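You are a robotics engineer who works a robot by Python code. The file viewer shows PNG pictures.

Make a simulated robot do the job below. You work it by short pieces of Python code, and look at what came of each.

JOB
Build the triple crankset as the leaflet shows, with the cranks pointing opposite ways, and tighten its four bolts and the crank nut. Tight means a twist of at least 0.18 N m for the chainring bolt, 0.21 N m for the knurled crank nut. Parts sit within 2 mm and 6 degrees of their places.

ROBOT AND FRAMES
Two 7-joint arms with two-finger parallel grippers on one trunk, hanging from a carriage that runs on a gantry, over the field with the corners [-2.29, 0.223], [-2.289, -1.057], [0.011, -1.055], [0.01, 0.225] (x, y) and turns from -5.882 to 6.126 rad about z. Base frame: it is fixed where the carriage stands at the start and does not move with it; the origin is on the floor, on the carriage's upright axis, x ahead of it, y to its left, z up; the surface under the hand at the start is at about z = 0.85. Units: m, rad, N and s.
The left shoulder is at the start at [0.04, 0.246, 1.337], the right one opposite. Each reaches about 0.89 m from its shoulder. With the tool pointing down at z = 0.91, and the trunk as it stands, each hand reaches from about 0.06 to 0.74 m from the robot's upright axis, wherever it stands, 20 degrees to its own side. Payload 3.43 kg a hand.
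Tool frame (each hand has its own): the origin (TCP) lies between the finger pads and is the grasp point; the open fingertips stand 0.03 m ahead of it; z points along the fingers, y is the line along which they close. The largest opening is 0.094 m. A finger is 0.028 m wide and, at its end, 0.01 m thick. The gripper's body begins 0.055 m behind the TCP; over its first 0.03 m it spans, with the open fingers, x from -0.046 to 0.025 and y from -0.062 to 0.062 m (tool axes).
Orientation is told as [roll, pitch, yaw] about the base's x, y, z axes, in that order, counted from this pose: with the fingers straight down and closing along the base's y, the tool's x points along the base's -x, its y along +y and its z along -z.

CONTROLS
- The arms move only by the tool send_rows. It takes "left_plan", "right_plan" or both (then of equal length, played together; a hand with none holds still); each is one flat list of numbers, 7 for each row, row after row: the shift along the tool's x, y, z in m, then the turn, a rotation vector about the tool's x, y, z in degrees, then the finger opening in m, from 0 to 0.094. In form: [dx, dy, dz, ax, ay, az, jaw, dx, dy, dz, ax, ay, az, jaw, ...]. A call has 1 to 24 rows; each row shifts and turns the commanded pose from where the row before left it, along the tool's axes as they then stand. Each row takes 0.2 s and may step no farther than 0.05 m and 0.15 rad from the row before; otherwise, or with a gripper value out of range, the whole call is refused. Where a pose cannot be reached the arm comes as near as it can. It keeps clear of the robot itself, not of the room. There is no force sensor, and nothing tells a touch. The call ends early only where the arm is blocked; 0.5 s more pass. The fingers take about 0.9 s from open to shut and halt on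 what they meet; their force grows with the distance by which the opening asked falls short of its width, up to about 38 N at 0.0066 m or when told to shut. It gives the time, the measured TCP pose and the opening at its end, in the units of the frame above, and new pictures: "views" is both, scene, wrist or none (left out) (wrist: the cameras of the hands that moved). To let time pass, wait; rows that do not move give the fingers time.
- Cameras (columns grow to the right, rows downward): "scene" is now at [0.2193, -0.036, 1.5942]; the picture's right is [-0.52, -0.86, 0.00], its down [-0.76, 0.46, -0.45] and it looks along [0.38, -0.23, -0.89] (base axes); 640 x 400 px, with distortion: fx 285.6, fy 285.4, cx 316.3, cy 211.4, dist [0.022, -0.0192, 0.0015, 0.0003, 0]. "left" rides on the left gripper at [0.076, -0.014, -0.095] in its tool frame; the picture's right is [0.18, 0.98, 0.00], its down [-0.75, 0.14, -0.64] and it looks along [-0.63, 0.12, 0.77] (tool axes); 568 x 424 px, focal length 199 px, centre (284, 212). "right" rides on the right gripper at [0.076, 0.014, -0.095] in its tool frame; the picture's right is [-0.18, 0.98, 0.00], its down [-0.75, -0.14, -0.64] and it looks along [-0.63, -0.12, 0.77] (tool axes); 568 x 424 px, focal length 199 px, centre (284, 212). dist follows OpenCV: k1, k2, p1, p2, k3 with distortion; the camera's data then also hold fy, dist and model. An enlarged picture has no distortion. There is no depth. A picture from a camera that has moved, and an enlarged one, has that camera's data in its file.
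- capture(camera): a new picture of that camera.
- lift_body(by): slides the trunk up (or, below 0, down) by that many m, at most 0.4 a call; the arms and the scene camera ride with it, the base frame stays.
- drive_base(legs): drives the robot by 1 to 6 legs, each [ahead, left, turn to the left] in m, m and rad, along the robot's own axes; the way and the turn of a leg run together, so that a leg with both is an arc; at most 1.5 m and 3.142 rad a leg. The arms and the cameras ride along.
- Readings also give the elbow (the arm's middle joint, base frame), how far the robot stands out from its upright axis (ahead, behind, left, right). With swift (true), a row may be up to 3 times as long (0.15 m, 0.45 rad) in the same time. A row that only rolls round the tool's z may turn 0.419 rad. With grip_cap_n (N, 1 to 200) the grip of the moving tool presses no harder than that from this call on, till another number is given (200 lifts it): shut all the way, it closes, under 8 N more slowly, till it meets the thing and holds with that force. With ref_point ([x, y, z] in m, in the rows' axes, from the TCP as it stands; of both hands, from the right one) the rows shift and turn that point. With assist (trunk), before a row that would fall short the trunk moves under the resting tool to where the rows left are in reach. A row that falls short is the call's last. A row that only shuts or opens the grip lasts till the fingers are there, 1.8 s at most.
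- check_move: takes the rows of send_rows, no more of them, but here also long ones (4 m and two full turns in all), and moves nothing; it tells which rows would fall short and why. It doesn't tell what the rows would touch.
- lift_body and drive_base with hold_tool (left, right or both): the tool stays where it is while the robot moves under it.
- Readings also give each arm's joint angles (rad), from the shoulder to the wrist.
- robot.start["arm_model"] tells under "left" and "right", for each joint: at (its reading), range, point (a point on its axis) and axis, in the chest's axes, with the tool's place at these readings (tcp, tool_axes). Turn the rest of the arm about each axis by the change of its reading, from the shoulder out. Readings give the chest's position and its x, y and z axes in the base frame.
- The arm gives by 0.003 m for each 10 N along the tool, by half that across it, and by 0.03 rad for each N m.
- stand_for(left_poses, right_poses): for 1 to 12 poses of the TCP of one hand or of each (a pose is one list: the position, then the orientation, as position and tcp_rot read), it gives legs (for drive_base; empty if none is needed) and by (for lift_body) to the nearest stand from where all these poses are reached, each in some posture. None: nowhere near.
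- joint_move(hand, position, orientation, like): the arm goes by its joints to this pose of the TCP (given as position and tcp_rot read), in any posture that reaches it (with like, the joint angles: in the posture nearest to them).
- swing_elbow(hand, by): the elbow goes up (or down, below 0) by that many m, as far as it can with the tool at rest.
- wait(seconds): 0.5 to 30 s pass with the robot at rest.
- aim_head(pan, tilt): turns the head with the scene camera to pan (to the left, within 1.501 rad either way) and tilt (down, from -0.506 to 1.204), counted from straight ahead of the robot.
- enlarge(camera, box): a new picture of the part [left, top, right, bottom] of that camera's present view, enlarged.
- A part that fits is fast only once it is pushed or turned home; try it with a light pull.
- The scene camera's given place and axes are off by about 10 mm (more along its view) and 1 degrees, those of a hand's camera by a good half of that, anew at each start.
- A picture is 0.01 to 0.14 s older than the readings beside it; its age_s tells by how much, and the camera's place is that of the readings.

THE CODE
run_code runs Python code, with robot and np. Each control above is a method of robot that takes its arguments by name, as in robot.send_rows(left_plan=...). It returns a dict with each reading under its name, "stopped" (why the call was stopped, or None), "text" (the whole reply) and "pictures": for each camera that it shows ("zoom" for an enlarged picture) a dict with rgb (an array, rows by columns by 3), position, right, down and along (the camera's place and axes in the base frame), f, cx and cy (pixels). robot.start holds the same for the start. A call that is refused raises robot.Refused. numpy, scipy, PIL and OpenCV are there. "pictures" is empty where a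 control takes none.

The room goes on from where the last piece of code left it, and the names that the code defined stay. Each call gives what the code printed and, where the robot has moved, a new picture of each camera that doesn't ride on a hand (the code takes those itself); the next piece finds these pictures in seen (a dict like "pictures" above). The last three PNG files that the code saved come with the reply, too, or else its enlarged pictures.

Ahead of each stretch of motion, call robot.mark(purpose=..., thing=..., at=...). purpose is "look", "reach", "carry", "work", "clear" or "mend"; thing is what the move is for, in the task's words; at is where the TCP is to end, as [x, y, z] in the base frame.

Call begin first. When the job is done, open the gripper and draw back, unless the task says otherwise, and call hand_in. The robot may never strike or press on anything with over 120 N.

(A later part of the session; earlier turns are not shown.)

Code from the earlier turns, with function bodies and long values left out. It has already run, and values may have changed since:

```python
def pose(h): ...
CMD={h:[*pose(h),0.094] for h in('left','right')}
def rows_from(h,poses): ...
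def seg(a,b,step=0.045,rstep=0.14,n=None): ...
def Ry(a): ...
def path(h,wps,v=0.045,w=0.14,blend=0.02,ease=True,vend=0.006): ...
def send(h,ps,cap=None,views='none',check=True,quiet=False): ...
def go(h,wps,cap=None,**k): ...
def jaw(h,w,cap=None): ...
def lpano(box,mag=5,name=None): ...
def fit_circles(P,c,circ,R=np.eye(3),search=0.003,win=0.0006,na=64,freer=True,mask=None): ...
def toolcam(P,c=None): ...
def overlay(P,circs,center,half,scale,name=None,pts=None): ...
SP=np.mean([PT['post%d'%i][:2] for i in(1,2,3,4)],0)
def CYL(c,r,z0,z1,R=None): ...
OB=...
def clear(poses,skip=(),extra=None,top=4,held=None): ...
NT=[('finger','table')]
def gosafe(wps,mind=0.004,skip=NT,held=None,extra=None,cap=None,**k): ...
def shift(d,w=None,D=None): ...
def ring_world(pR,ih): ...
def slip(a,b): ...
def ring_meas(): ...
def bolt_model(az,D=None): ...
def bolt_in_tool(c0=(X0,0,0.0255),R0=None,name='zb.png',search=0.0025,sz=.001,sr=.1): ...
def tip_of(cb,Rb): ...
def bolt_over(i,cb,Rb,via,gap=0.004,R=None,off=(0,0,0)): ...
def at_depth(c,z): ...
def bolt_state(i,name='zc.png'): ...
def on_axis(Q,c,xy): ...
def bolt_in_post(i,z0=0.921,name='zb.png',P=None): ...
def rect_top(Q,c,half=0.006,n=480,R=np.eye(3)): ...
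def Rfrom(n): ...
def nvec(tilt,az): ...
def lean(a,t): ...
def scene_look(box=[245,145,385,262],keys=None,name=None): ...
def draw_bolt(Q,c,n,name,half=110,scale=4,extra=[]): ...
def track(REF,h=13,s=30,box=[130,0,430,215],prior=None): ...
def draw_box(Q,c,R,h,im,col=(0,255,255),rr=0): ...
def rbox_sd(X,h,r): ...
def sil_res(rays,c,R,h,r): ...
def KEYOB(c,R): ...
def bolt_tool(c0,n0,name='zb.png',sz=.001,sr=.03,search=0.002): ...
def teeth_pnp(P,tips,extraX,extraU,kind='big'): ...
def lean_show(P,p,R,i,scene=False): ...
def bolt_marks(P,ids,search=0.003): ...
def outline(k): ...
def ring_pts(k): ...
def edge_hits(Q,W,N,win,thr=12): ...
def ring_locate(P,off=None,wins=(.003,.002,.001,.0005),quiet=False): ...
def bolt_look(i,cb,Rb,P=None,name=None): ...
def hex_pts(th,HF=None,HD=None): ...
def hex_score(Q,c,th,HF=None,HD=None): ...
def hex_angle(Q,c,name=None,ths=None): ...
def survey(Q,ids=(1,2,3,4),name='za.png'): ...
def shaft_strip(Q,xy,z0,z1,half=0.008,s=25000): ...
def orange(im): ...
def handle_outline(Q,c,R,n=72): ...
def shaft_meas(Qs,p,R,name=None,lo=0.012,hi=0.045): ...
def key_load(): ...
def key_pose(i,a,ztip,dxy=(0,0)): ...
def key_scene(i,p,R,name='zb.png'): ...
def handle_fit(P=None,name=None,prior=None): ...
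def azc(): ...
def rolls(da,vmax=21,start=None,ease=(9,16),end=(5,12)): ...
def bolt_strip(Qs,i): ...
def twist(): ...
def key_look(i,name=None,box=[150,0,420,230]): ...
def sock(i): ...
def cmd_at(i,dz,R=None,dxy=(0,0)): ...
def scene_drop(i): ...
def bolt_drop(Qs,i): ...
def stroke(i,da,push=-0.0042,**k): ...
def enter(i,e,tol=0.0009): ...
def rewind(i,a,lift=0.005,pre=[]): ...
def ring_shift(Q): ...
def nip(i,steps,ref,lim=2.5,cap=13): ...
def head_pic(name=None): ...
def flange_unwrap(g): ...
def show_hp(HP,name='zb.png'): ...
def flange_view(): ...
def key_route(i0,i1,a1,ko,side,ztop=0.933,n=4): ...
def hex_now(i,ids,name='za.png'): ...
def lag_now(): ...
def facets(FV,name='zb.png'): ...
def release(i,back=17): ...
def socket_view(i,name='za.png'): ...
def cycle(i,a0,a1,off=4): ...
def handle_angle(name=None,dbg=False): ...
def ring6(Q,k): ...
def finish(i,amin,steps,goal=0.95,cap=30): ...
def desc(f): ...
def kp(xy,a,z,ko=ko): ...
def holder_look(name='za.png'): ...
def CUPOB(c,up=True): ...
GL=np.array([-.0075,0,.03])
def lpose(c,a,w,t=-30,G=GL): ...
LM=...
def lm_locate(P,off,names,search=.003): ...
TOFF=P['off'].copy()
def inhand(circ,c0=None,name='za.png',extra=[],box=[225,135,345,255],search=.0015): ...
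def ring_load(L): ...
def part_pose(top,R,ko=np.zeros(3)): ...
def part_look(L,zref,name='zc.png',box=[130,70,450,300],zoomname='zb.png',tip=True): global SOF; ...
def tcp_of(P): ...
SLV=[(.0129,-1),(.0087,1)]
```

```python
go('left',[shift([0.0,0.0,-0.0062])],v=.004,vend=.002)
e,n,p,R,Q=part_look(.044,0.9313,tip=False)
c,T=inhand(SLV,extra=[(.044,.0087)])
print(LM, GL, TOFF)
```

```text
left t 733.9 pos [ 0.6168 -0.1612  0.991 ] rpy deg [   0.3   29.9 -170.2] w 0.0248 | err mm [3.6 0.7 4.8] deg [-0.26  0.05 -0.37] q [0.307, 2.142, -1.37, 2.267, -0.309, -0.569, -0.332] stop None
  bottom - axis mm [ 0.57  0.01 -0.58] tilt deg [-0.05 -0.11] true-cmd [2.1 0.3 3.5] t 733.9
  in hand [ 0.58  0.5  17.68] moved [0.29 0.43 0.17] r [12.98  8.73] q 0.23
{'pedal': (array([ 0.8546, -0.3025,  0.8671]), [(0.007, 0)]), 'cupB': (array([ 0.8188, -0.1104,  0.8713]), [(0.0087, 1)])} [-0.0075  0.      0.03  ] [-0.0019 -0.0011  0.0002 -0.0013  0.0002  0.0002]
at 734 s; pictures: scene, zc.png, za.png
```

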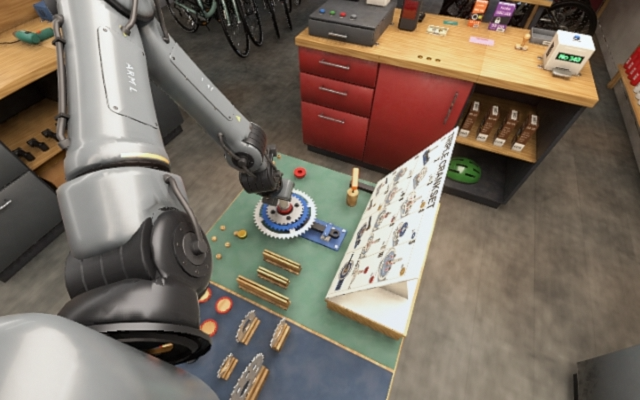

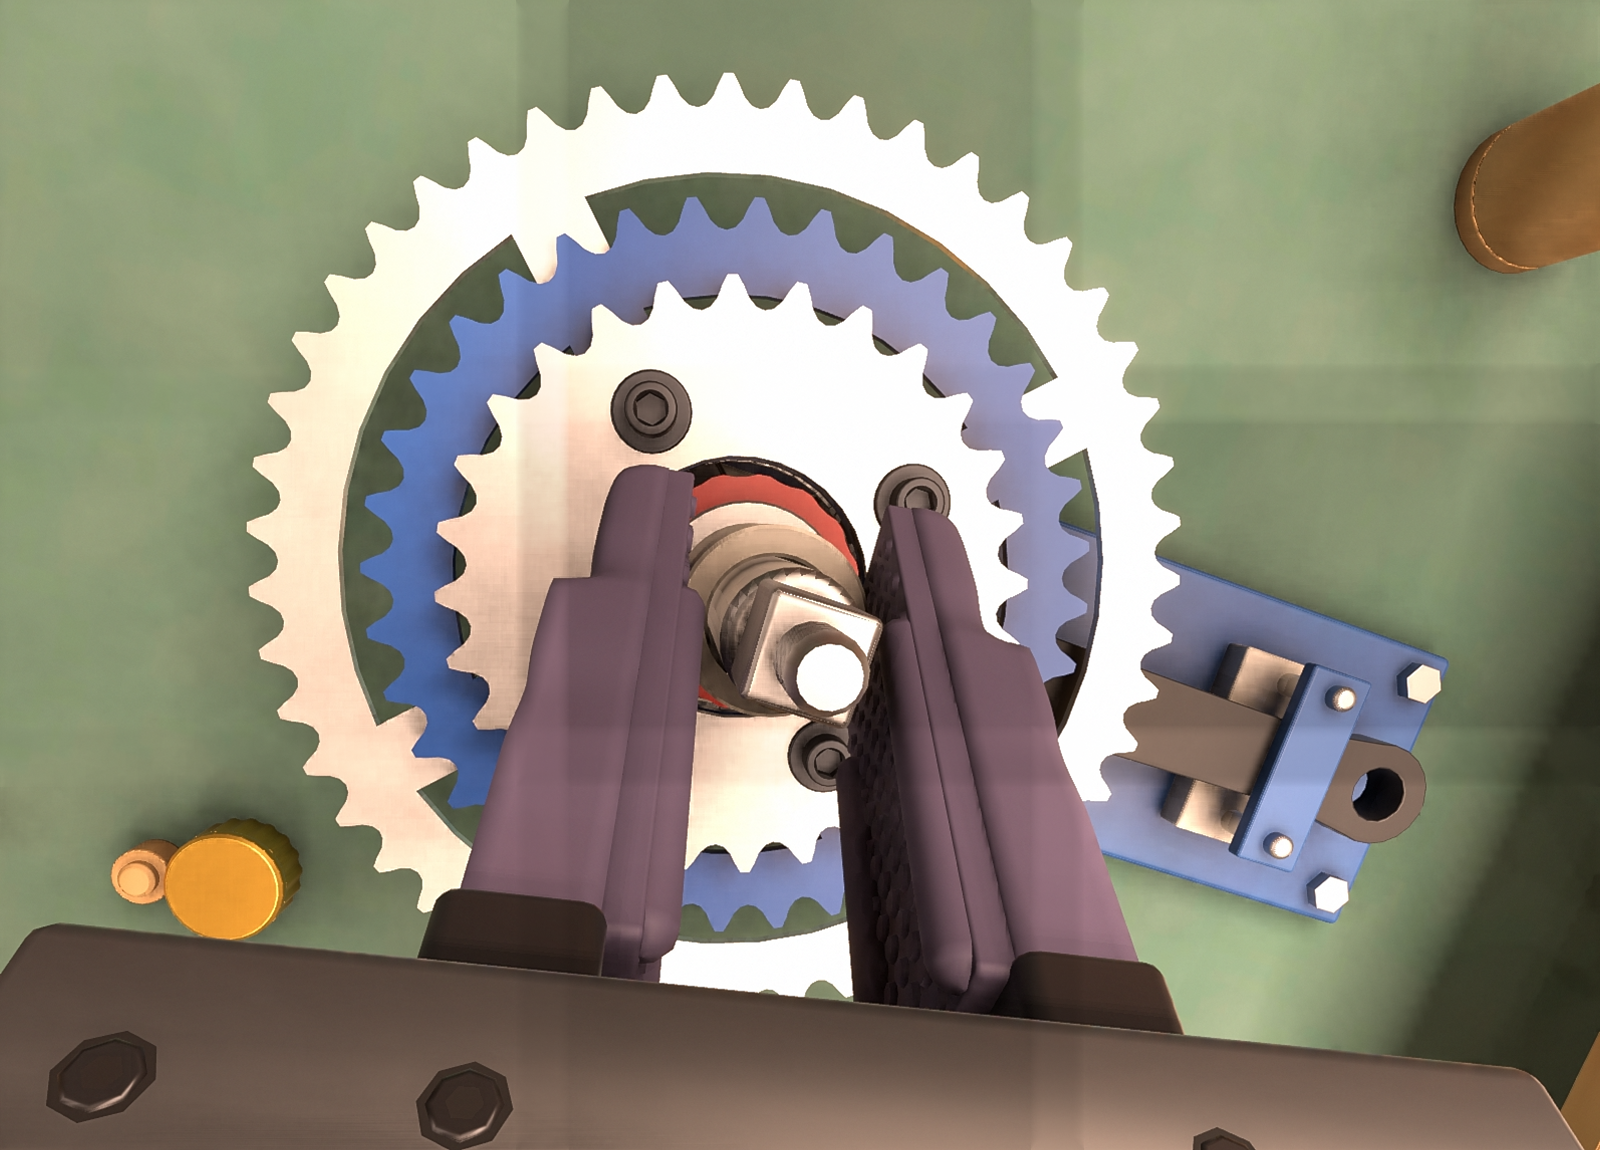

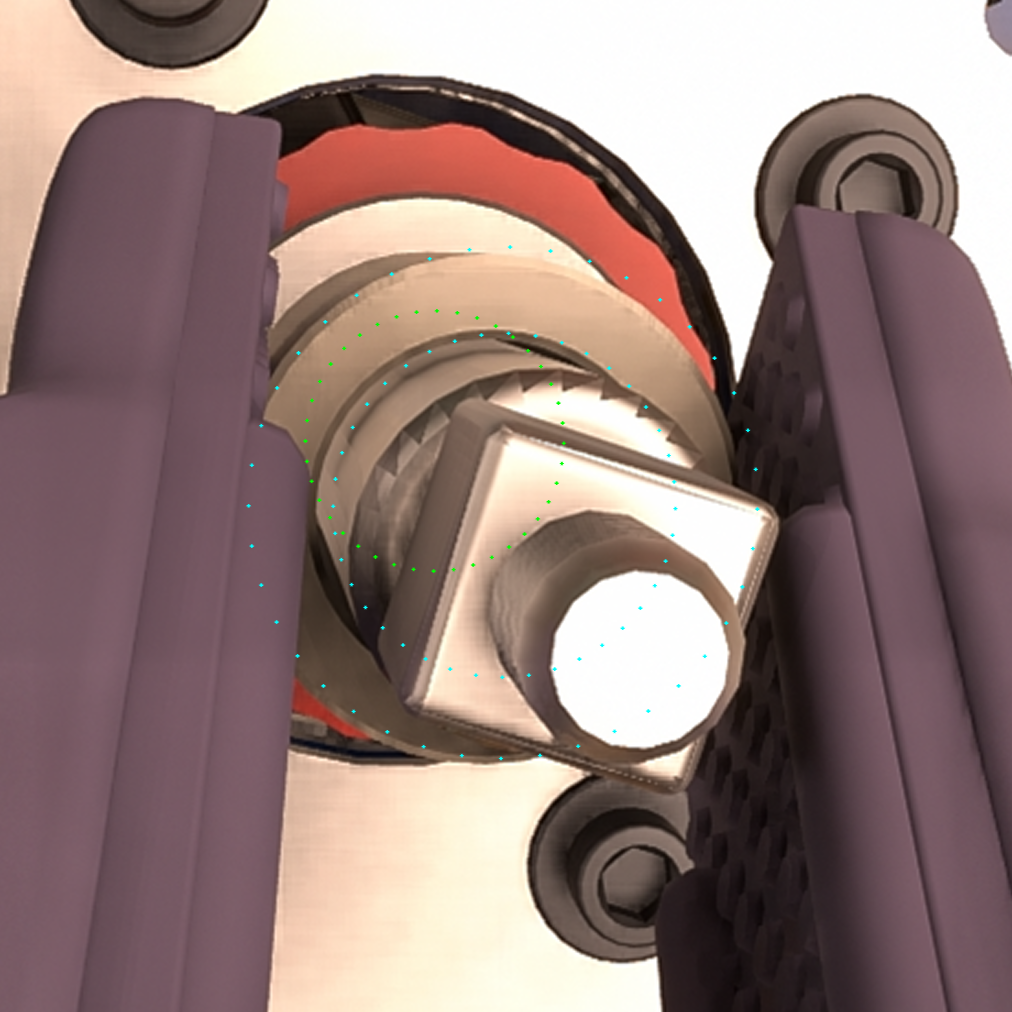

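```python
OB['sleeveseat']=CYL(np.r_[SP,0],.013,.9313,.9753)
gB=np.array([0.8188,-0.1104,0.8615])
KO=np.array([-0.002,0,-0.0015])
p0,R0,_=CMD['left']
hov=lpose(gB+KO+[0,0,.03],10,.062)
wps=[(p0+[0.004,0,.072],R0,.042),(p0+[0.07,0.02,.08],R0,.055),(hov[0]+[-.02,-.005,.06],hov[1],.062),hov]
robot.mark(purpose='clear',thing='sleeve',at=list(wps[0][0]))
go('left',[shift([0,0,0.001],w=.04)],ease=False)
ps=path('left',wps,blend=.03);dense=[]
for a,b in zip([tuple(CMD['left'])]+ps,ps): dense+=seg(a,b,n=3)
clear(dense,NT,top=6);print(len(ps))
print(robot.check_move(left_plan=rows_from('left',ps))['text'][:300])
```

```text
left t 734.8 pos [ 0.6158 -0.1599  0.9892] rpy deg [   0.2   29.9 -170.2] w 0.0397 | err mm [2.6 2.  2. ] deg [-0.21  0.06 -0.34] q [0.307, 2.138, -1.37, 2.265, -0.309, -0.571, -0.332] stop None
  clearance mm: finger/sleeveseat 7.1@0, finger/spindle 11.6@0, finger/thread 16.1@0, finger/cupB 18.1@32, finger/cupAseat 29.0@0, body/thread 35.4@0
11
every row is in reach
at 735 s; pictures: scene
```

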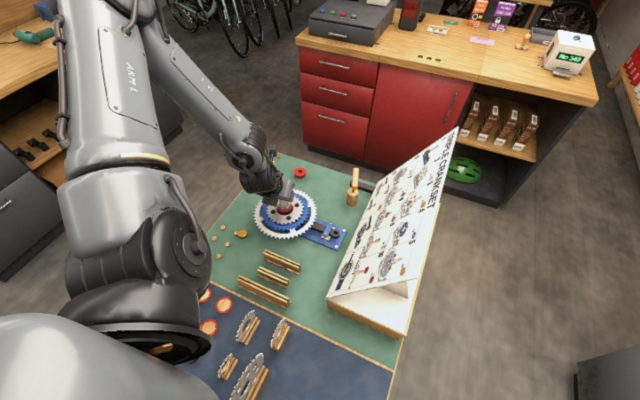

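```python
robot.mark(purpose='reach',thing='bearing cup',at=list(hov[0]))
send('left',ps)
G=lpano([130,70,450,300],5,'zc.png');T=toolcam(G)
p,R=pose('left')
c0=R.T@(LM['cupB'][0]-p);nh=R.T@np.array([0,0,1.])
c,rs,rms,q=fit_circles(T,c0,[(.0087,1)],R=Rfrom(nh),search=.006)
overlay(T,[(c,rs[0],(0,255,255),Rfrom(nh)),(c,.022,(0,255,0),Rfrom(nh)),(c-nh*.02,.0087,(255,255,0),Rfrom(nh))],c,230,2.2,'za.png')
print(c0*1000,c*1000,rs,q, p+R@c)
```

```text
left t 737.4 pos [ 0.8108 -0.1133  0.9212] rpy deg [   0.3   29.9 -170.1] w 0.0616 | err mm [ 2.4 -1.4  1.5] deg [-0.32  0.1  -0.28] q [0.23, 1.761, -1.213, 1.447, -0.339, -0.159, -0.534] stop None
[-17.5702  -1.7677  47.4403] [-16.5023  -0.0235  48.0637] [0.0087] 1.0 [ 0.8203 -0.1119  0.8713]
at 737 s; pictures: scene, zc.png, za.png
```

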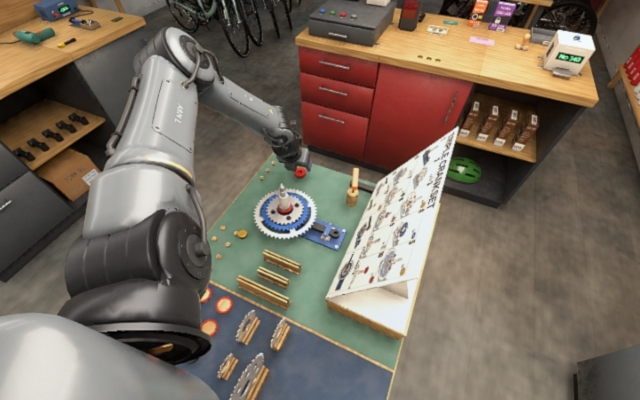

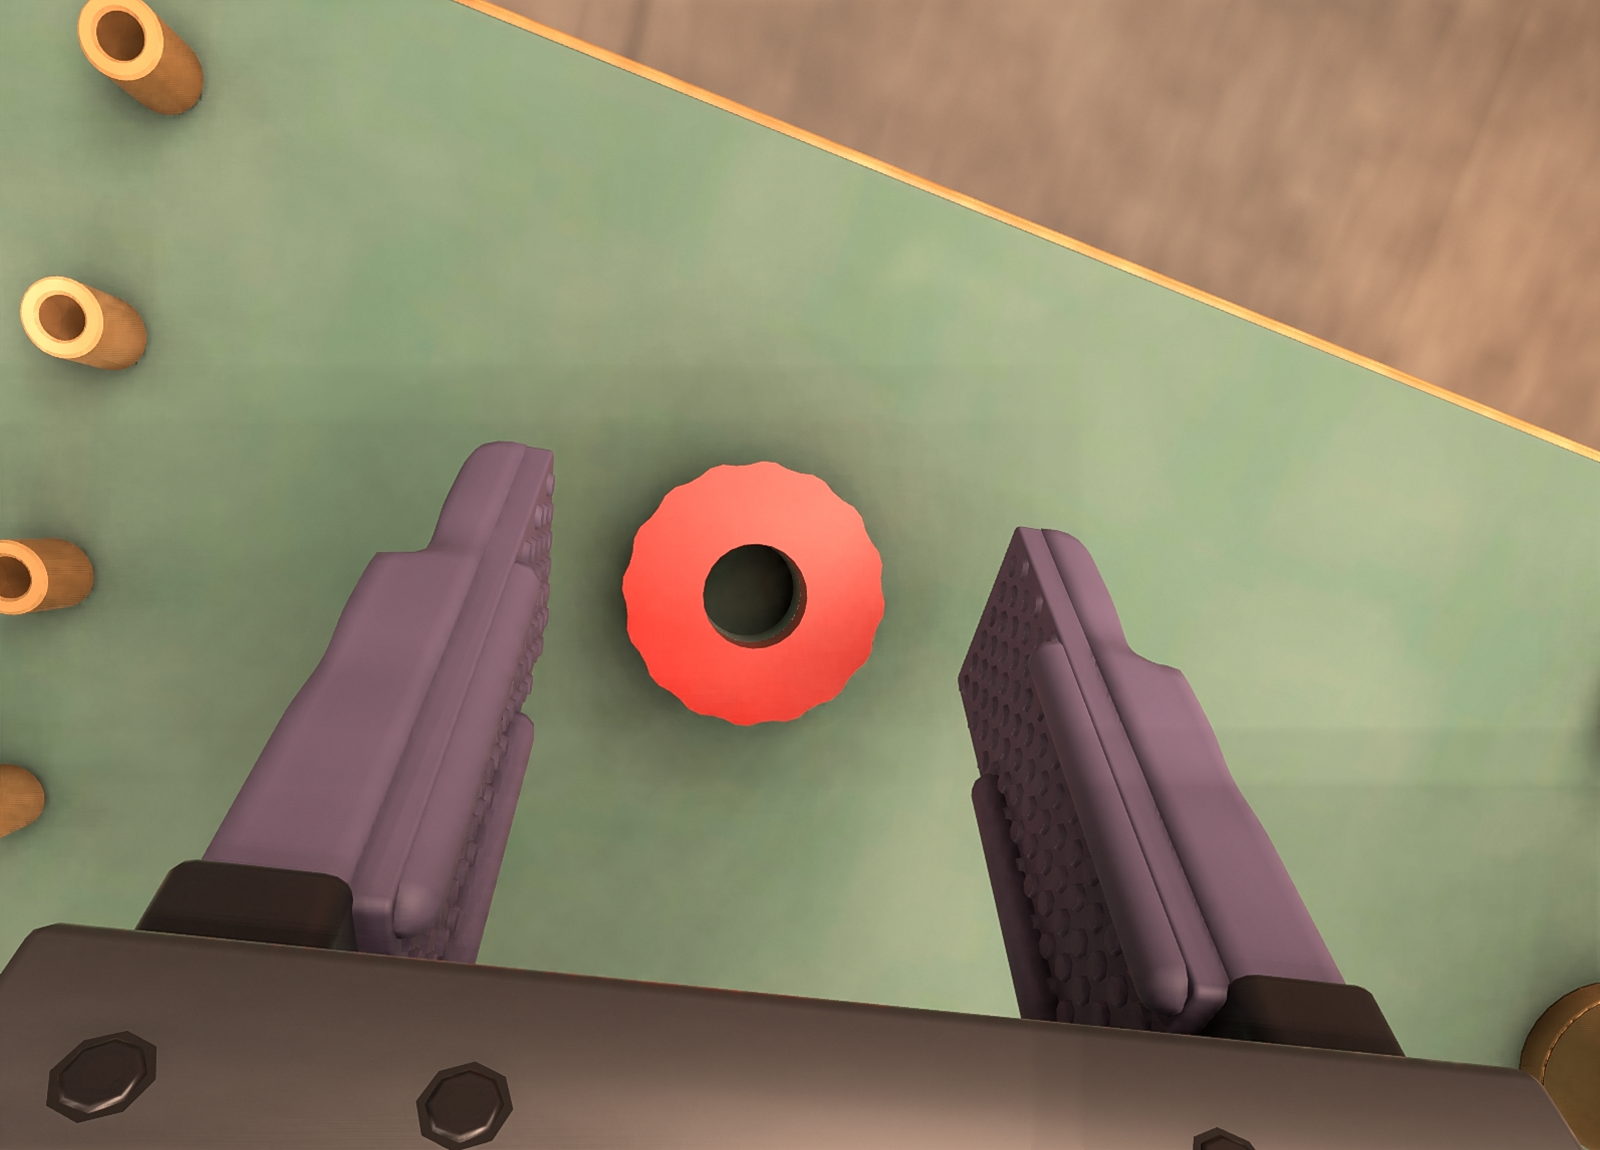

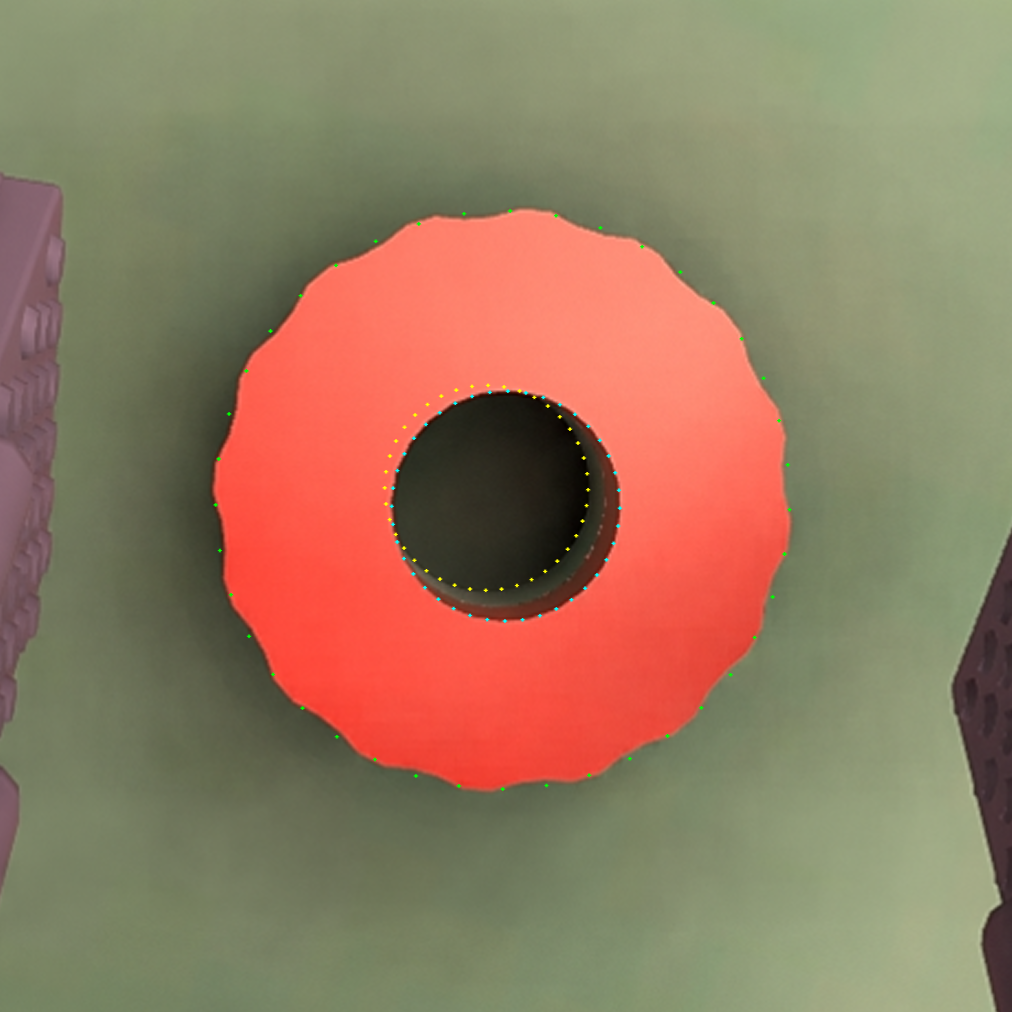

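```python
tg=GL+.0098*nh
d=R@(c-tg);print(d*1000)
robot.mark(purpose='reach',thing='bearing cup',at=list(CMD['left'][0]+d))
go('left',[shift(d,w=.054)],v=.02)
G=lpano([200,110,380,280],6);T=toolcam(G);p,R=pose('left');nh=R.T@np.array([0,0,1.])
c,rs,rms,q=fit_circles(T,tg,[(.0087,1)],R=Rfrom(nh),search=.004)
overlay(T,[(c,rs[0],(0,255,255),Rfrom(nh)),(c,.022,(0,255,0),Rfrom(nh))],c,300,1.7,'za.png')
print(c*1000,rs,q,'res',R@(c-tg)*1000)
```

```text
[  1.1802   0.1196 -29.9477]
left t 739.1 pos [ 0.8134 -0.1111  0.8905] rpy deg [   0.3   30.3 -169.8] w 0.0534 | err mm [3.8 0.7 0.7] deg [-0.19 -0.35  0.09] q [0.218, 1.682, -1.213, 1.375, -0.318, -0.18, -0.548] stop None
[-3.4857 -0.4656 20.9929] [0.0088] 0.984375 res [-1.0767  0.3332  0.    ]
at 739 s; pictures: scene, za.png
```

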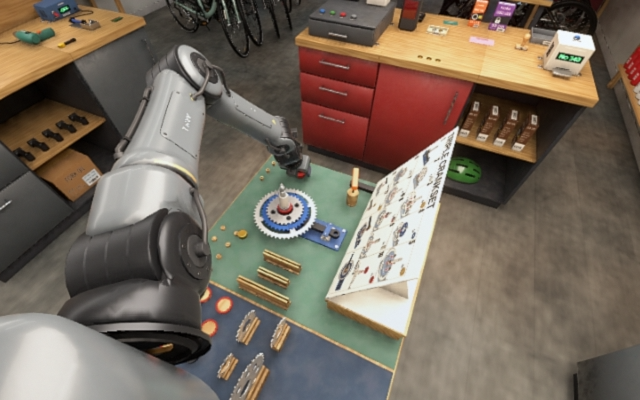

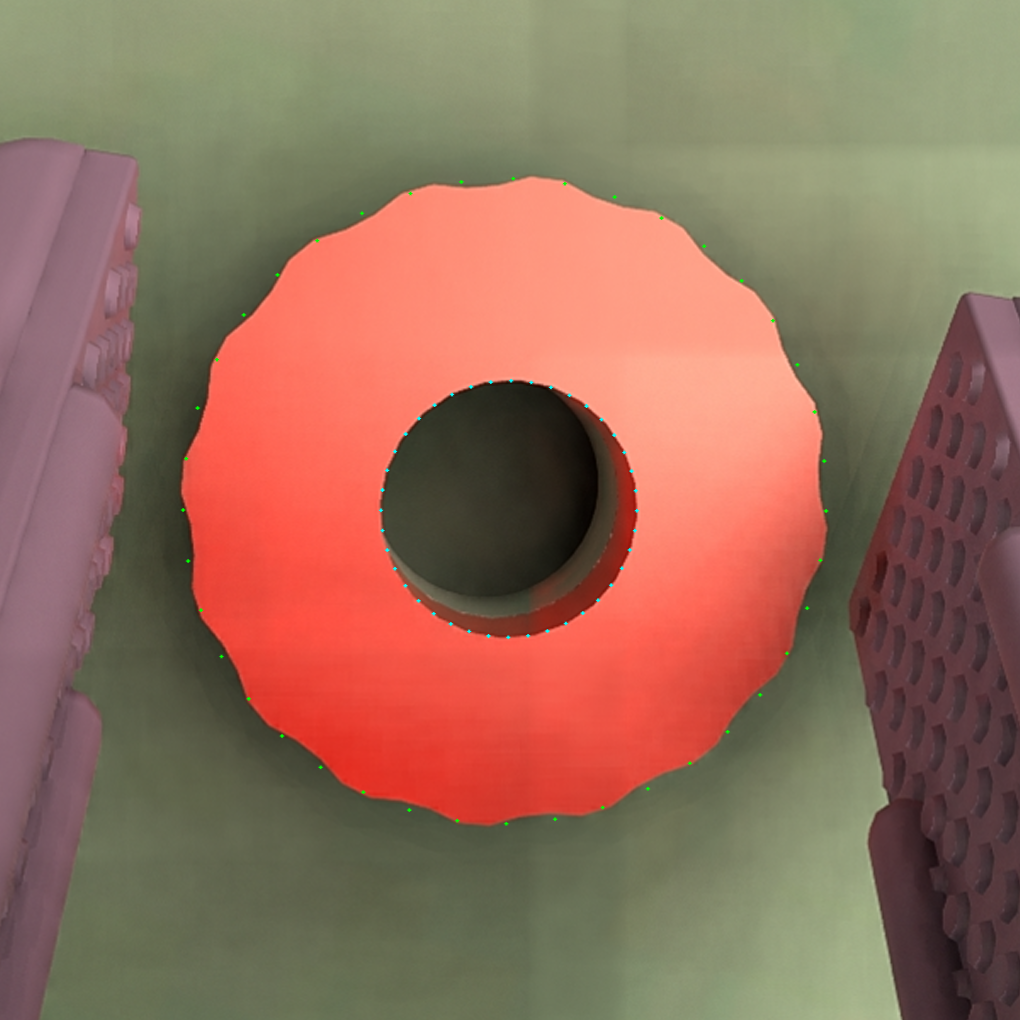

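```python
CH=c.copy();NH=nh.copy()
jaw('left',0.0,cap=20)
CUP=[(.0087,1)]
c,T=inhand(CUP,extra=[(.02,.0087),(0,.022)],box=[215,125,355,265])
p,R=pose('left');print(NH,R.T@np.array([0,0,1.]))
```

```text
left t 740.2 pos [ 0.8128 -0.1115  0.8919] rpy deg [   0.3   29.9 -169.7] w 0.043 | err mm [3.2 0.3 2.1] deg [-0.26  0.05  0.15] q [0.218, 1.684, -1.211, 1.374, -0.323, -0.168, -0.548] stop None
  in hand [-3.46 -0.2  21.01] moved [0.02 0.26 0.01] r [8.7] q 0.97
[ 0.5047  0.0043 -0.8633] [ 0.4986  0.0043 -0.8668]
at 740 s; pictures: scene, za.png
```

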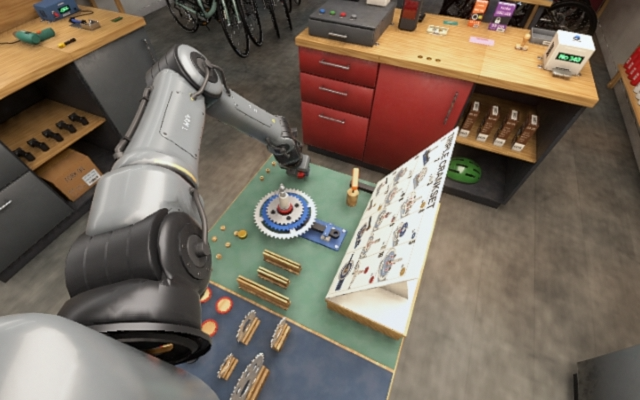

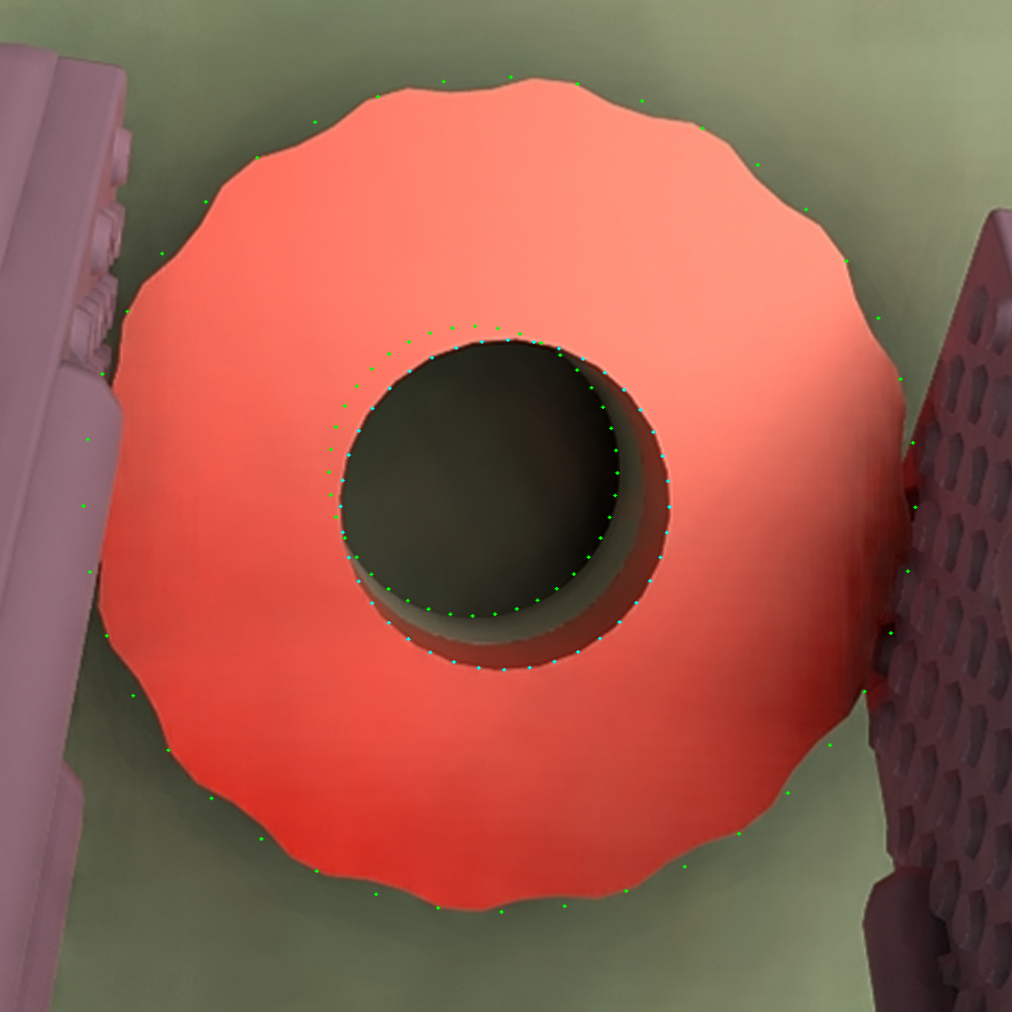

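```python
CH=c.copy();NH=(NH+R.T@np.array([0,0,1.]));NH/=np.linalg.norm(NH)
OB.pop('cupB');LMcupB=LM.pop('cupB')
th=np.linspace(0,2*np.pi,24,endpoint=False);Rr=Rfrom(NH)
LOAD=np.vstack([CH-NH*h+r_*(np.outer(np.cos(th),Rr[:,0])+np.outer(np.sin(th),Rr[:,1])) for h,r_ in [(0,.022),(.01,.022),(.02,.017),(.02,.012),(.02,.0087)]])
R0=CMD['left'][1];ko=np.array([-.0023,-.0002,-.001])
end=part_pose(np.r_[SP,1.0212+.006+.02],R0,ko)
p0=CMD['left'][0]
wps=[(p0+[0,0,.05],R0,0),(np.r_[end[0][:2]+[.09,.022],end[0][2]+.022],R0,0),(end[0]+[0,0,.022],R0,0),end]
robot.mark(purpose='carry',thing='bearing cup',at=list(end[0]))
gosafe(wps,held=.043,extra=LOAD,skip=tuple(NT)+(('load','table'),),blend=.03)
c,T=inhand(CUP,extra=[(.02,.0087),(0,.022)],box=[215,125,355,265]);CH=c.copy()
e,n,p,R,Q=part_look(.02,1.0095,tip=True)
```

```text
clearance mm: load/thread 5.2@21, load/spindle 16.2@21, finger/thread 21.9@21, finger/spindle 27.1@21
left t 742.7 pos [ 0.6176 -0.1589  1.0674] rpy deg [   0.3   29.8 -169.7] w 0.043 | err mm [3.6 2.9 1.3] deg [-0.28  0.16  0.15] q [0.379, 2.37, -1.269, 2.367, -0.447, -0.401, -0.258] stop None
  in hand [-3.47 -0.21 21.01] moved [-0.   -0.01 -0.  ] r [8.71] q 0.73
  spindle top off [ 0.38 -0.28] r 2.97 q 0.89
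  bottom - axis mm [-0.97  1.23 18.3 ] tilt deg [0.28 0.03] true-cmd [1.9 1.2 1.6] t 742.7
at 743 s; pictures: scene, za.png, zc.png, zb.png
```

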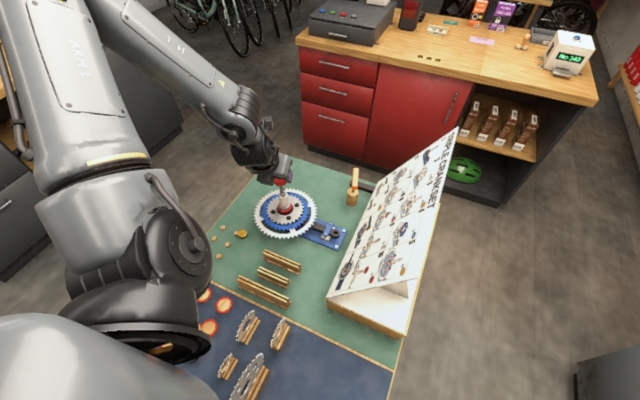

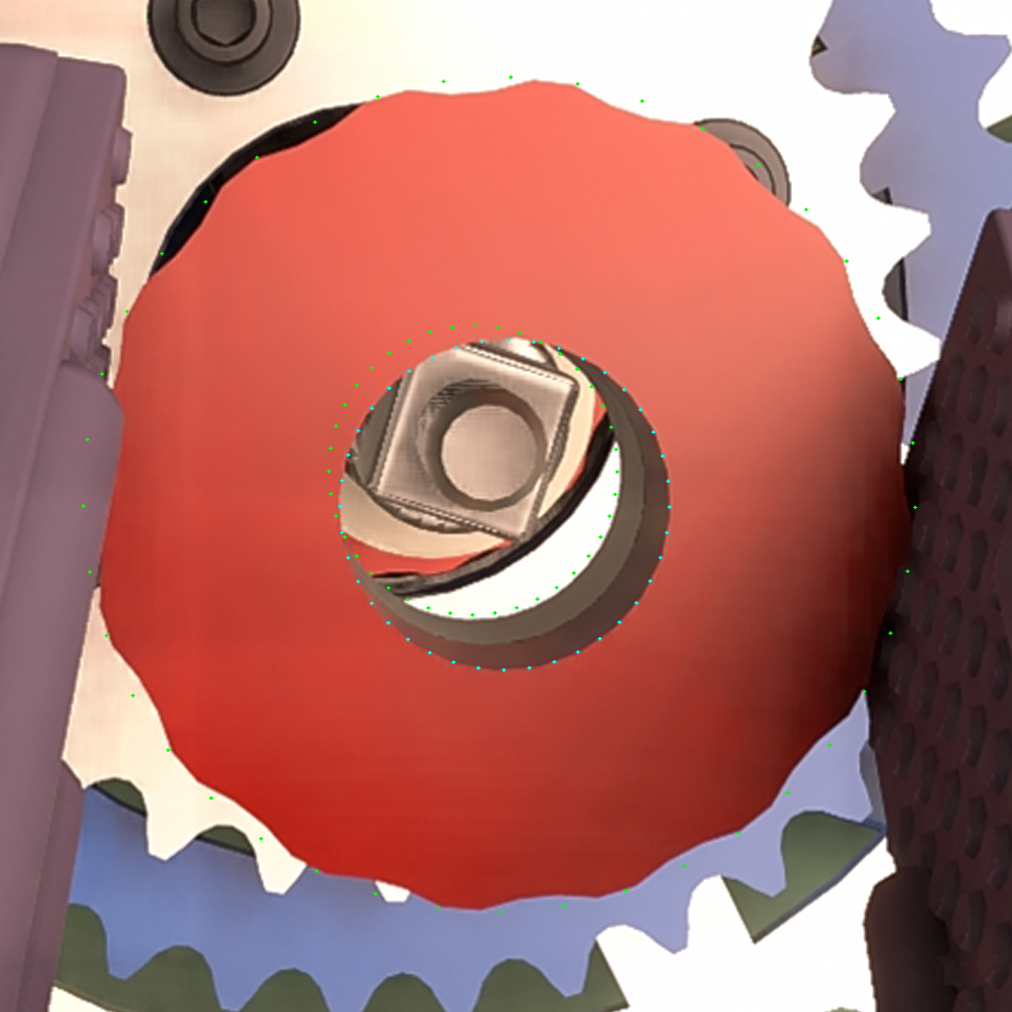

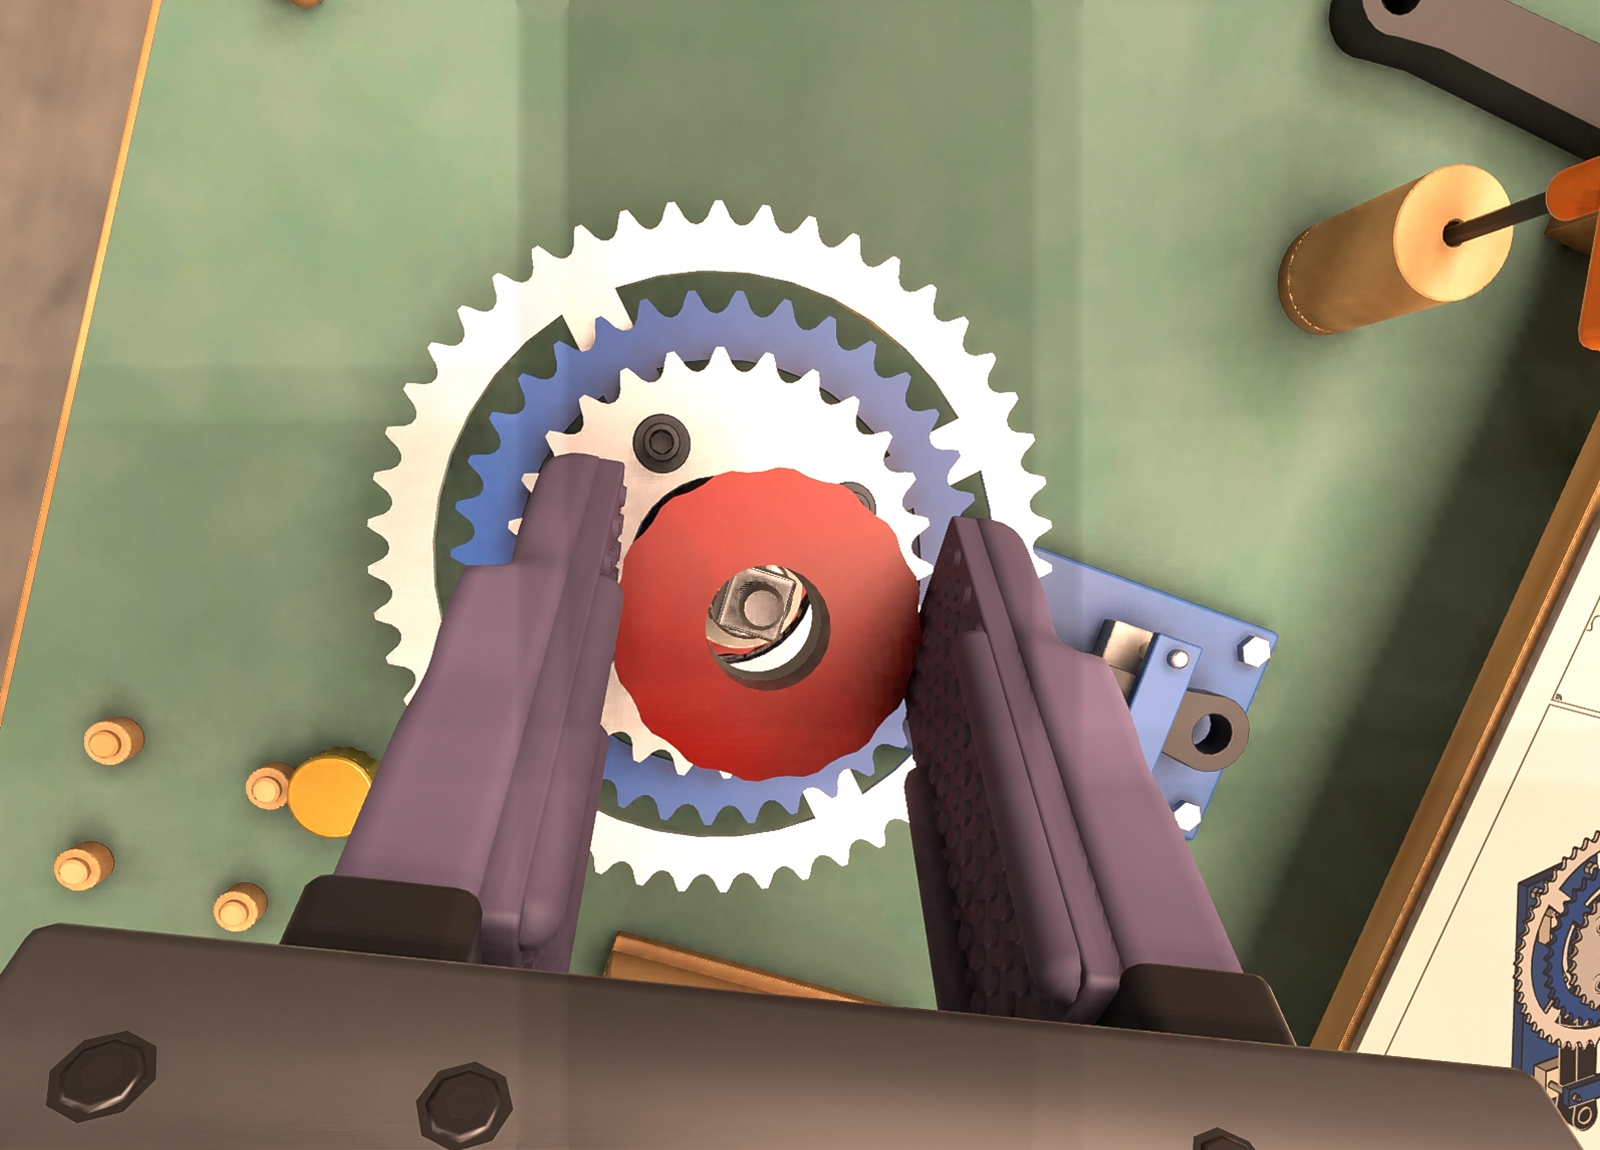

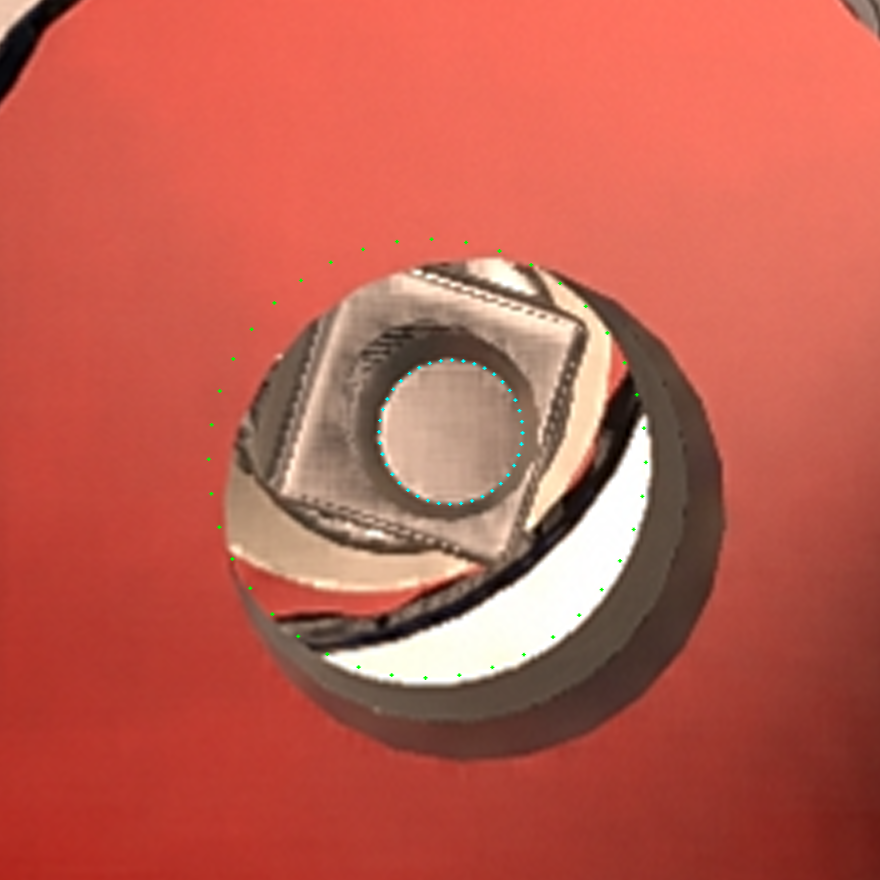

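```python
go('left',[shift([0.0009,-0.0010,-0.0161])],v=.012,vend=.003)
e,n,p,R,Q=part_look(.02,1.0095,tip=True)
```

```text
left t 744.0 pos [ 0.6183 -0.1612  1.052 ] rpy deg [   0.3   29.8 -169.7] w 0.043 | err mm [3.4 1.6 2. ] deg [-0.28  0.16  0.15] q [0.368, 2.32, -1.286, 2.347, -0.433, -0.438, -0.267] stop None
  spindle top off [ 0.33 -0.22] r 2.99 q 1.00
  bottom - axis mm [0.46 0.15 2.65] tilt deg [0.24 0.06] true-cmd [2.3 1.2 2.1] t 744.0
at 744 s; pictures: scene, zc.png, zb.png
```

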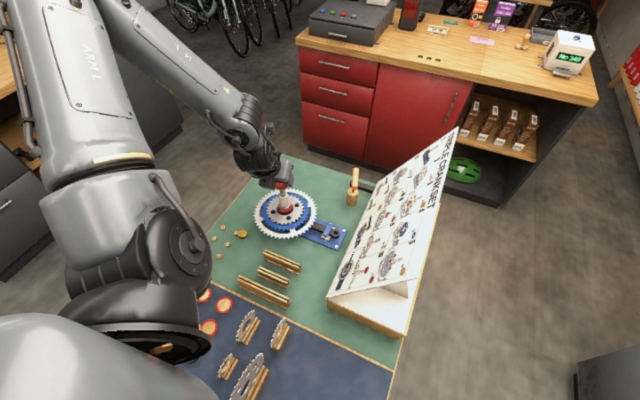

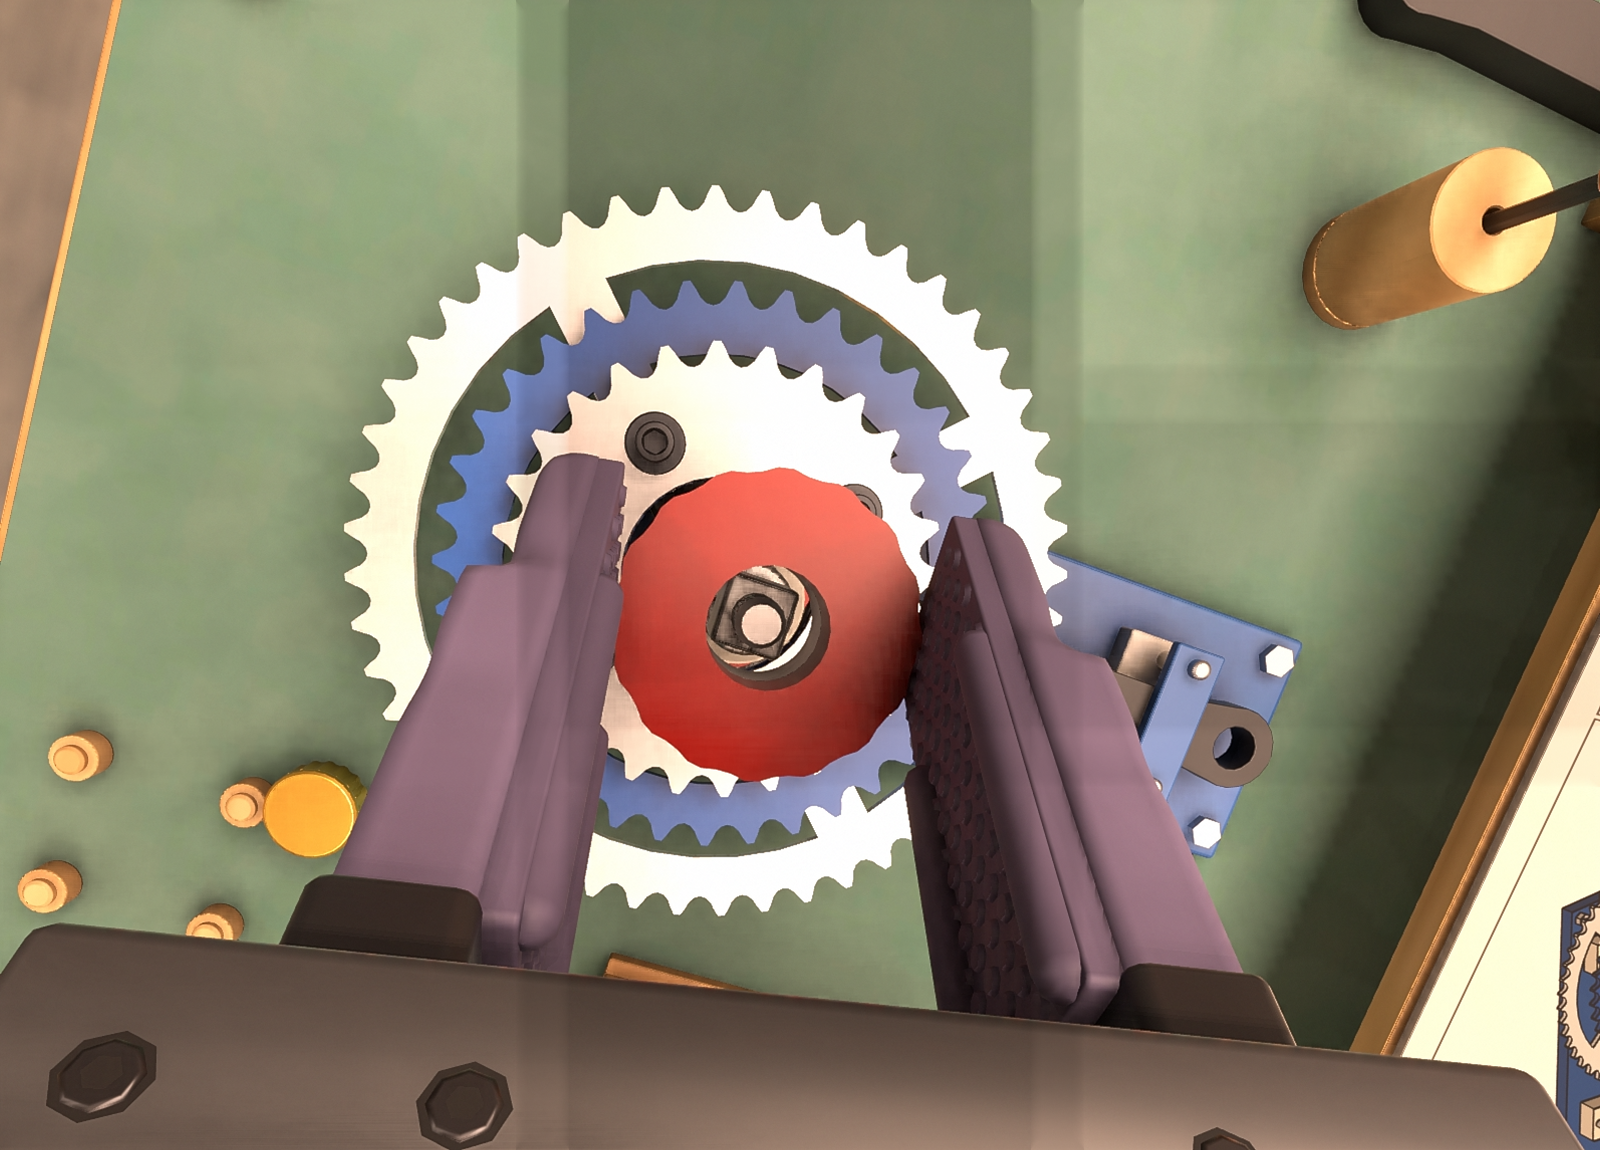

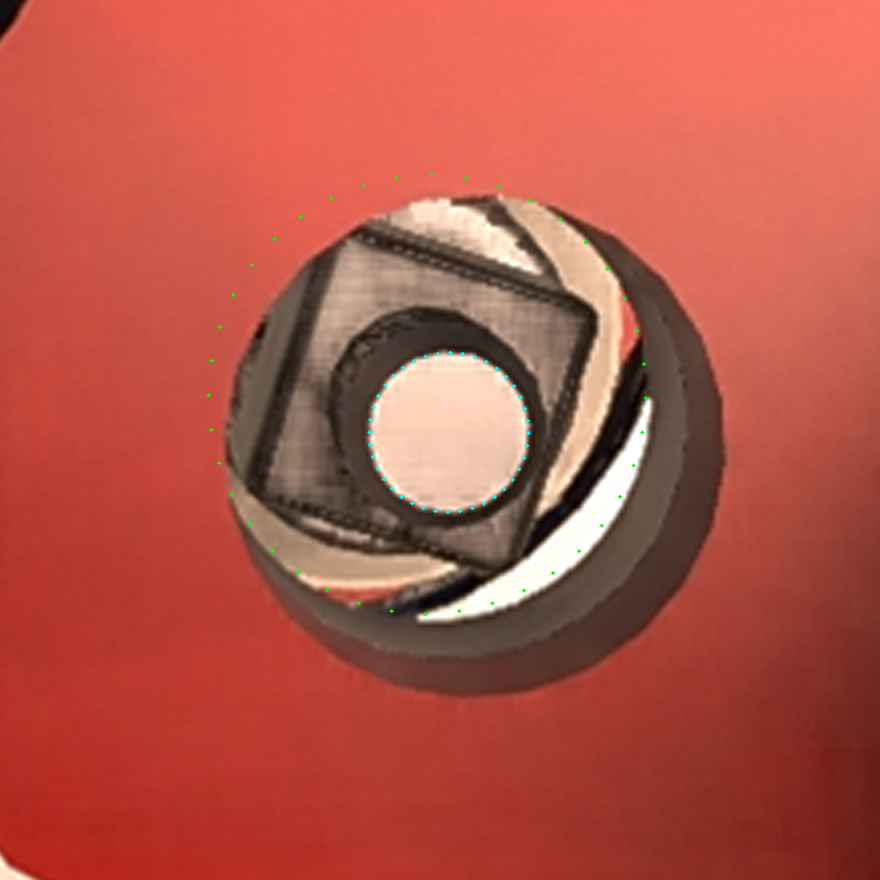

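```python
go('left',[shift([-0.0002,-0.0001,-0.0125])],v=.005,vend=.003)
e,n,p,R,Q=part_look(.02,0.9955,tip=True)
c,T=inhand(CUP,extra=[(.02,.0087),(0,.022)],box=[215,125,355,265])
```

```text
left t 745.1 pos [ 0.6183 -0.1611  1.0389] rpy deg [   0.1   29.7 -169.7] w 0.043 | err mm [3.6 1.8 1.4] deg [-0.15  0.3   0.23] q [0.361, 2.278, -1.302, 2.33, -0.421, -0.468, -0.274] stop None
  spindle top off [ 0.28 -0.26] r 2.99 q 1.00
  bottom - axis mm [ 0.44 -0.13  3.1 ] tilt deg [ 0.32 -0.07] true-cmd [2.5 1.  1. ] t 745.1
  in hand [-3.46 -0.21 21.01] moved [0.01 0.   0.  ] r [8.71] q 0.94
at 745 s; pictures: scene, zc.png, zb.png, za.png
```

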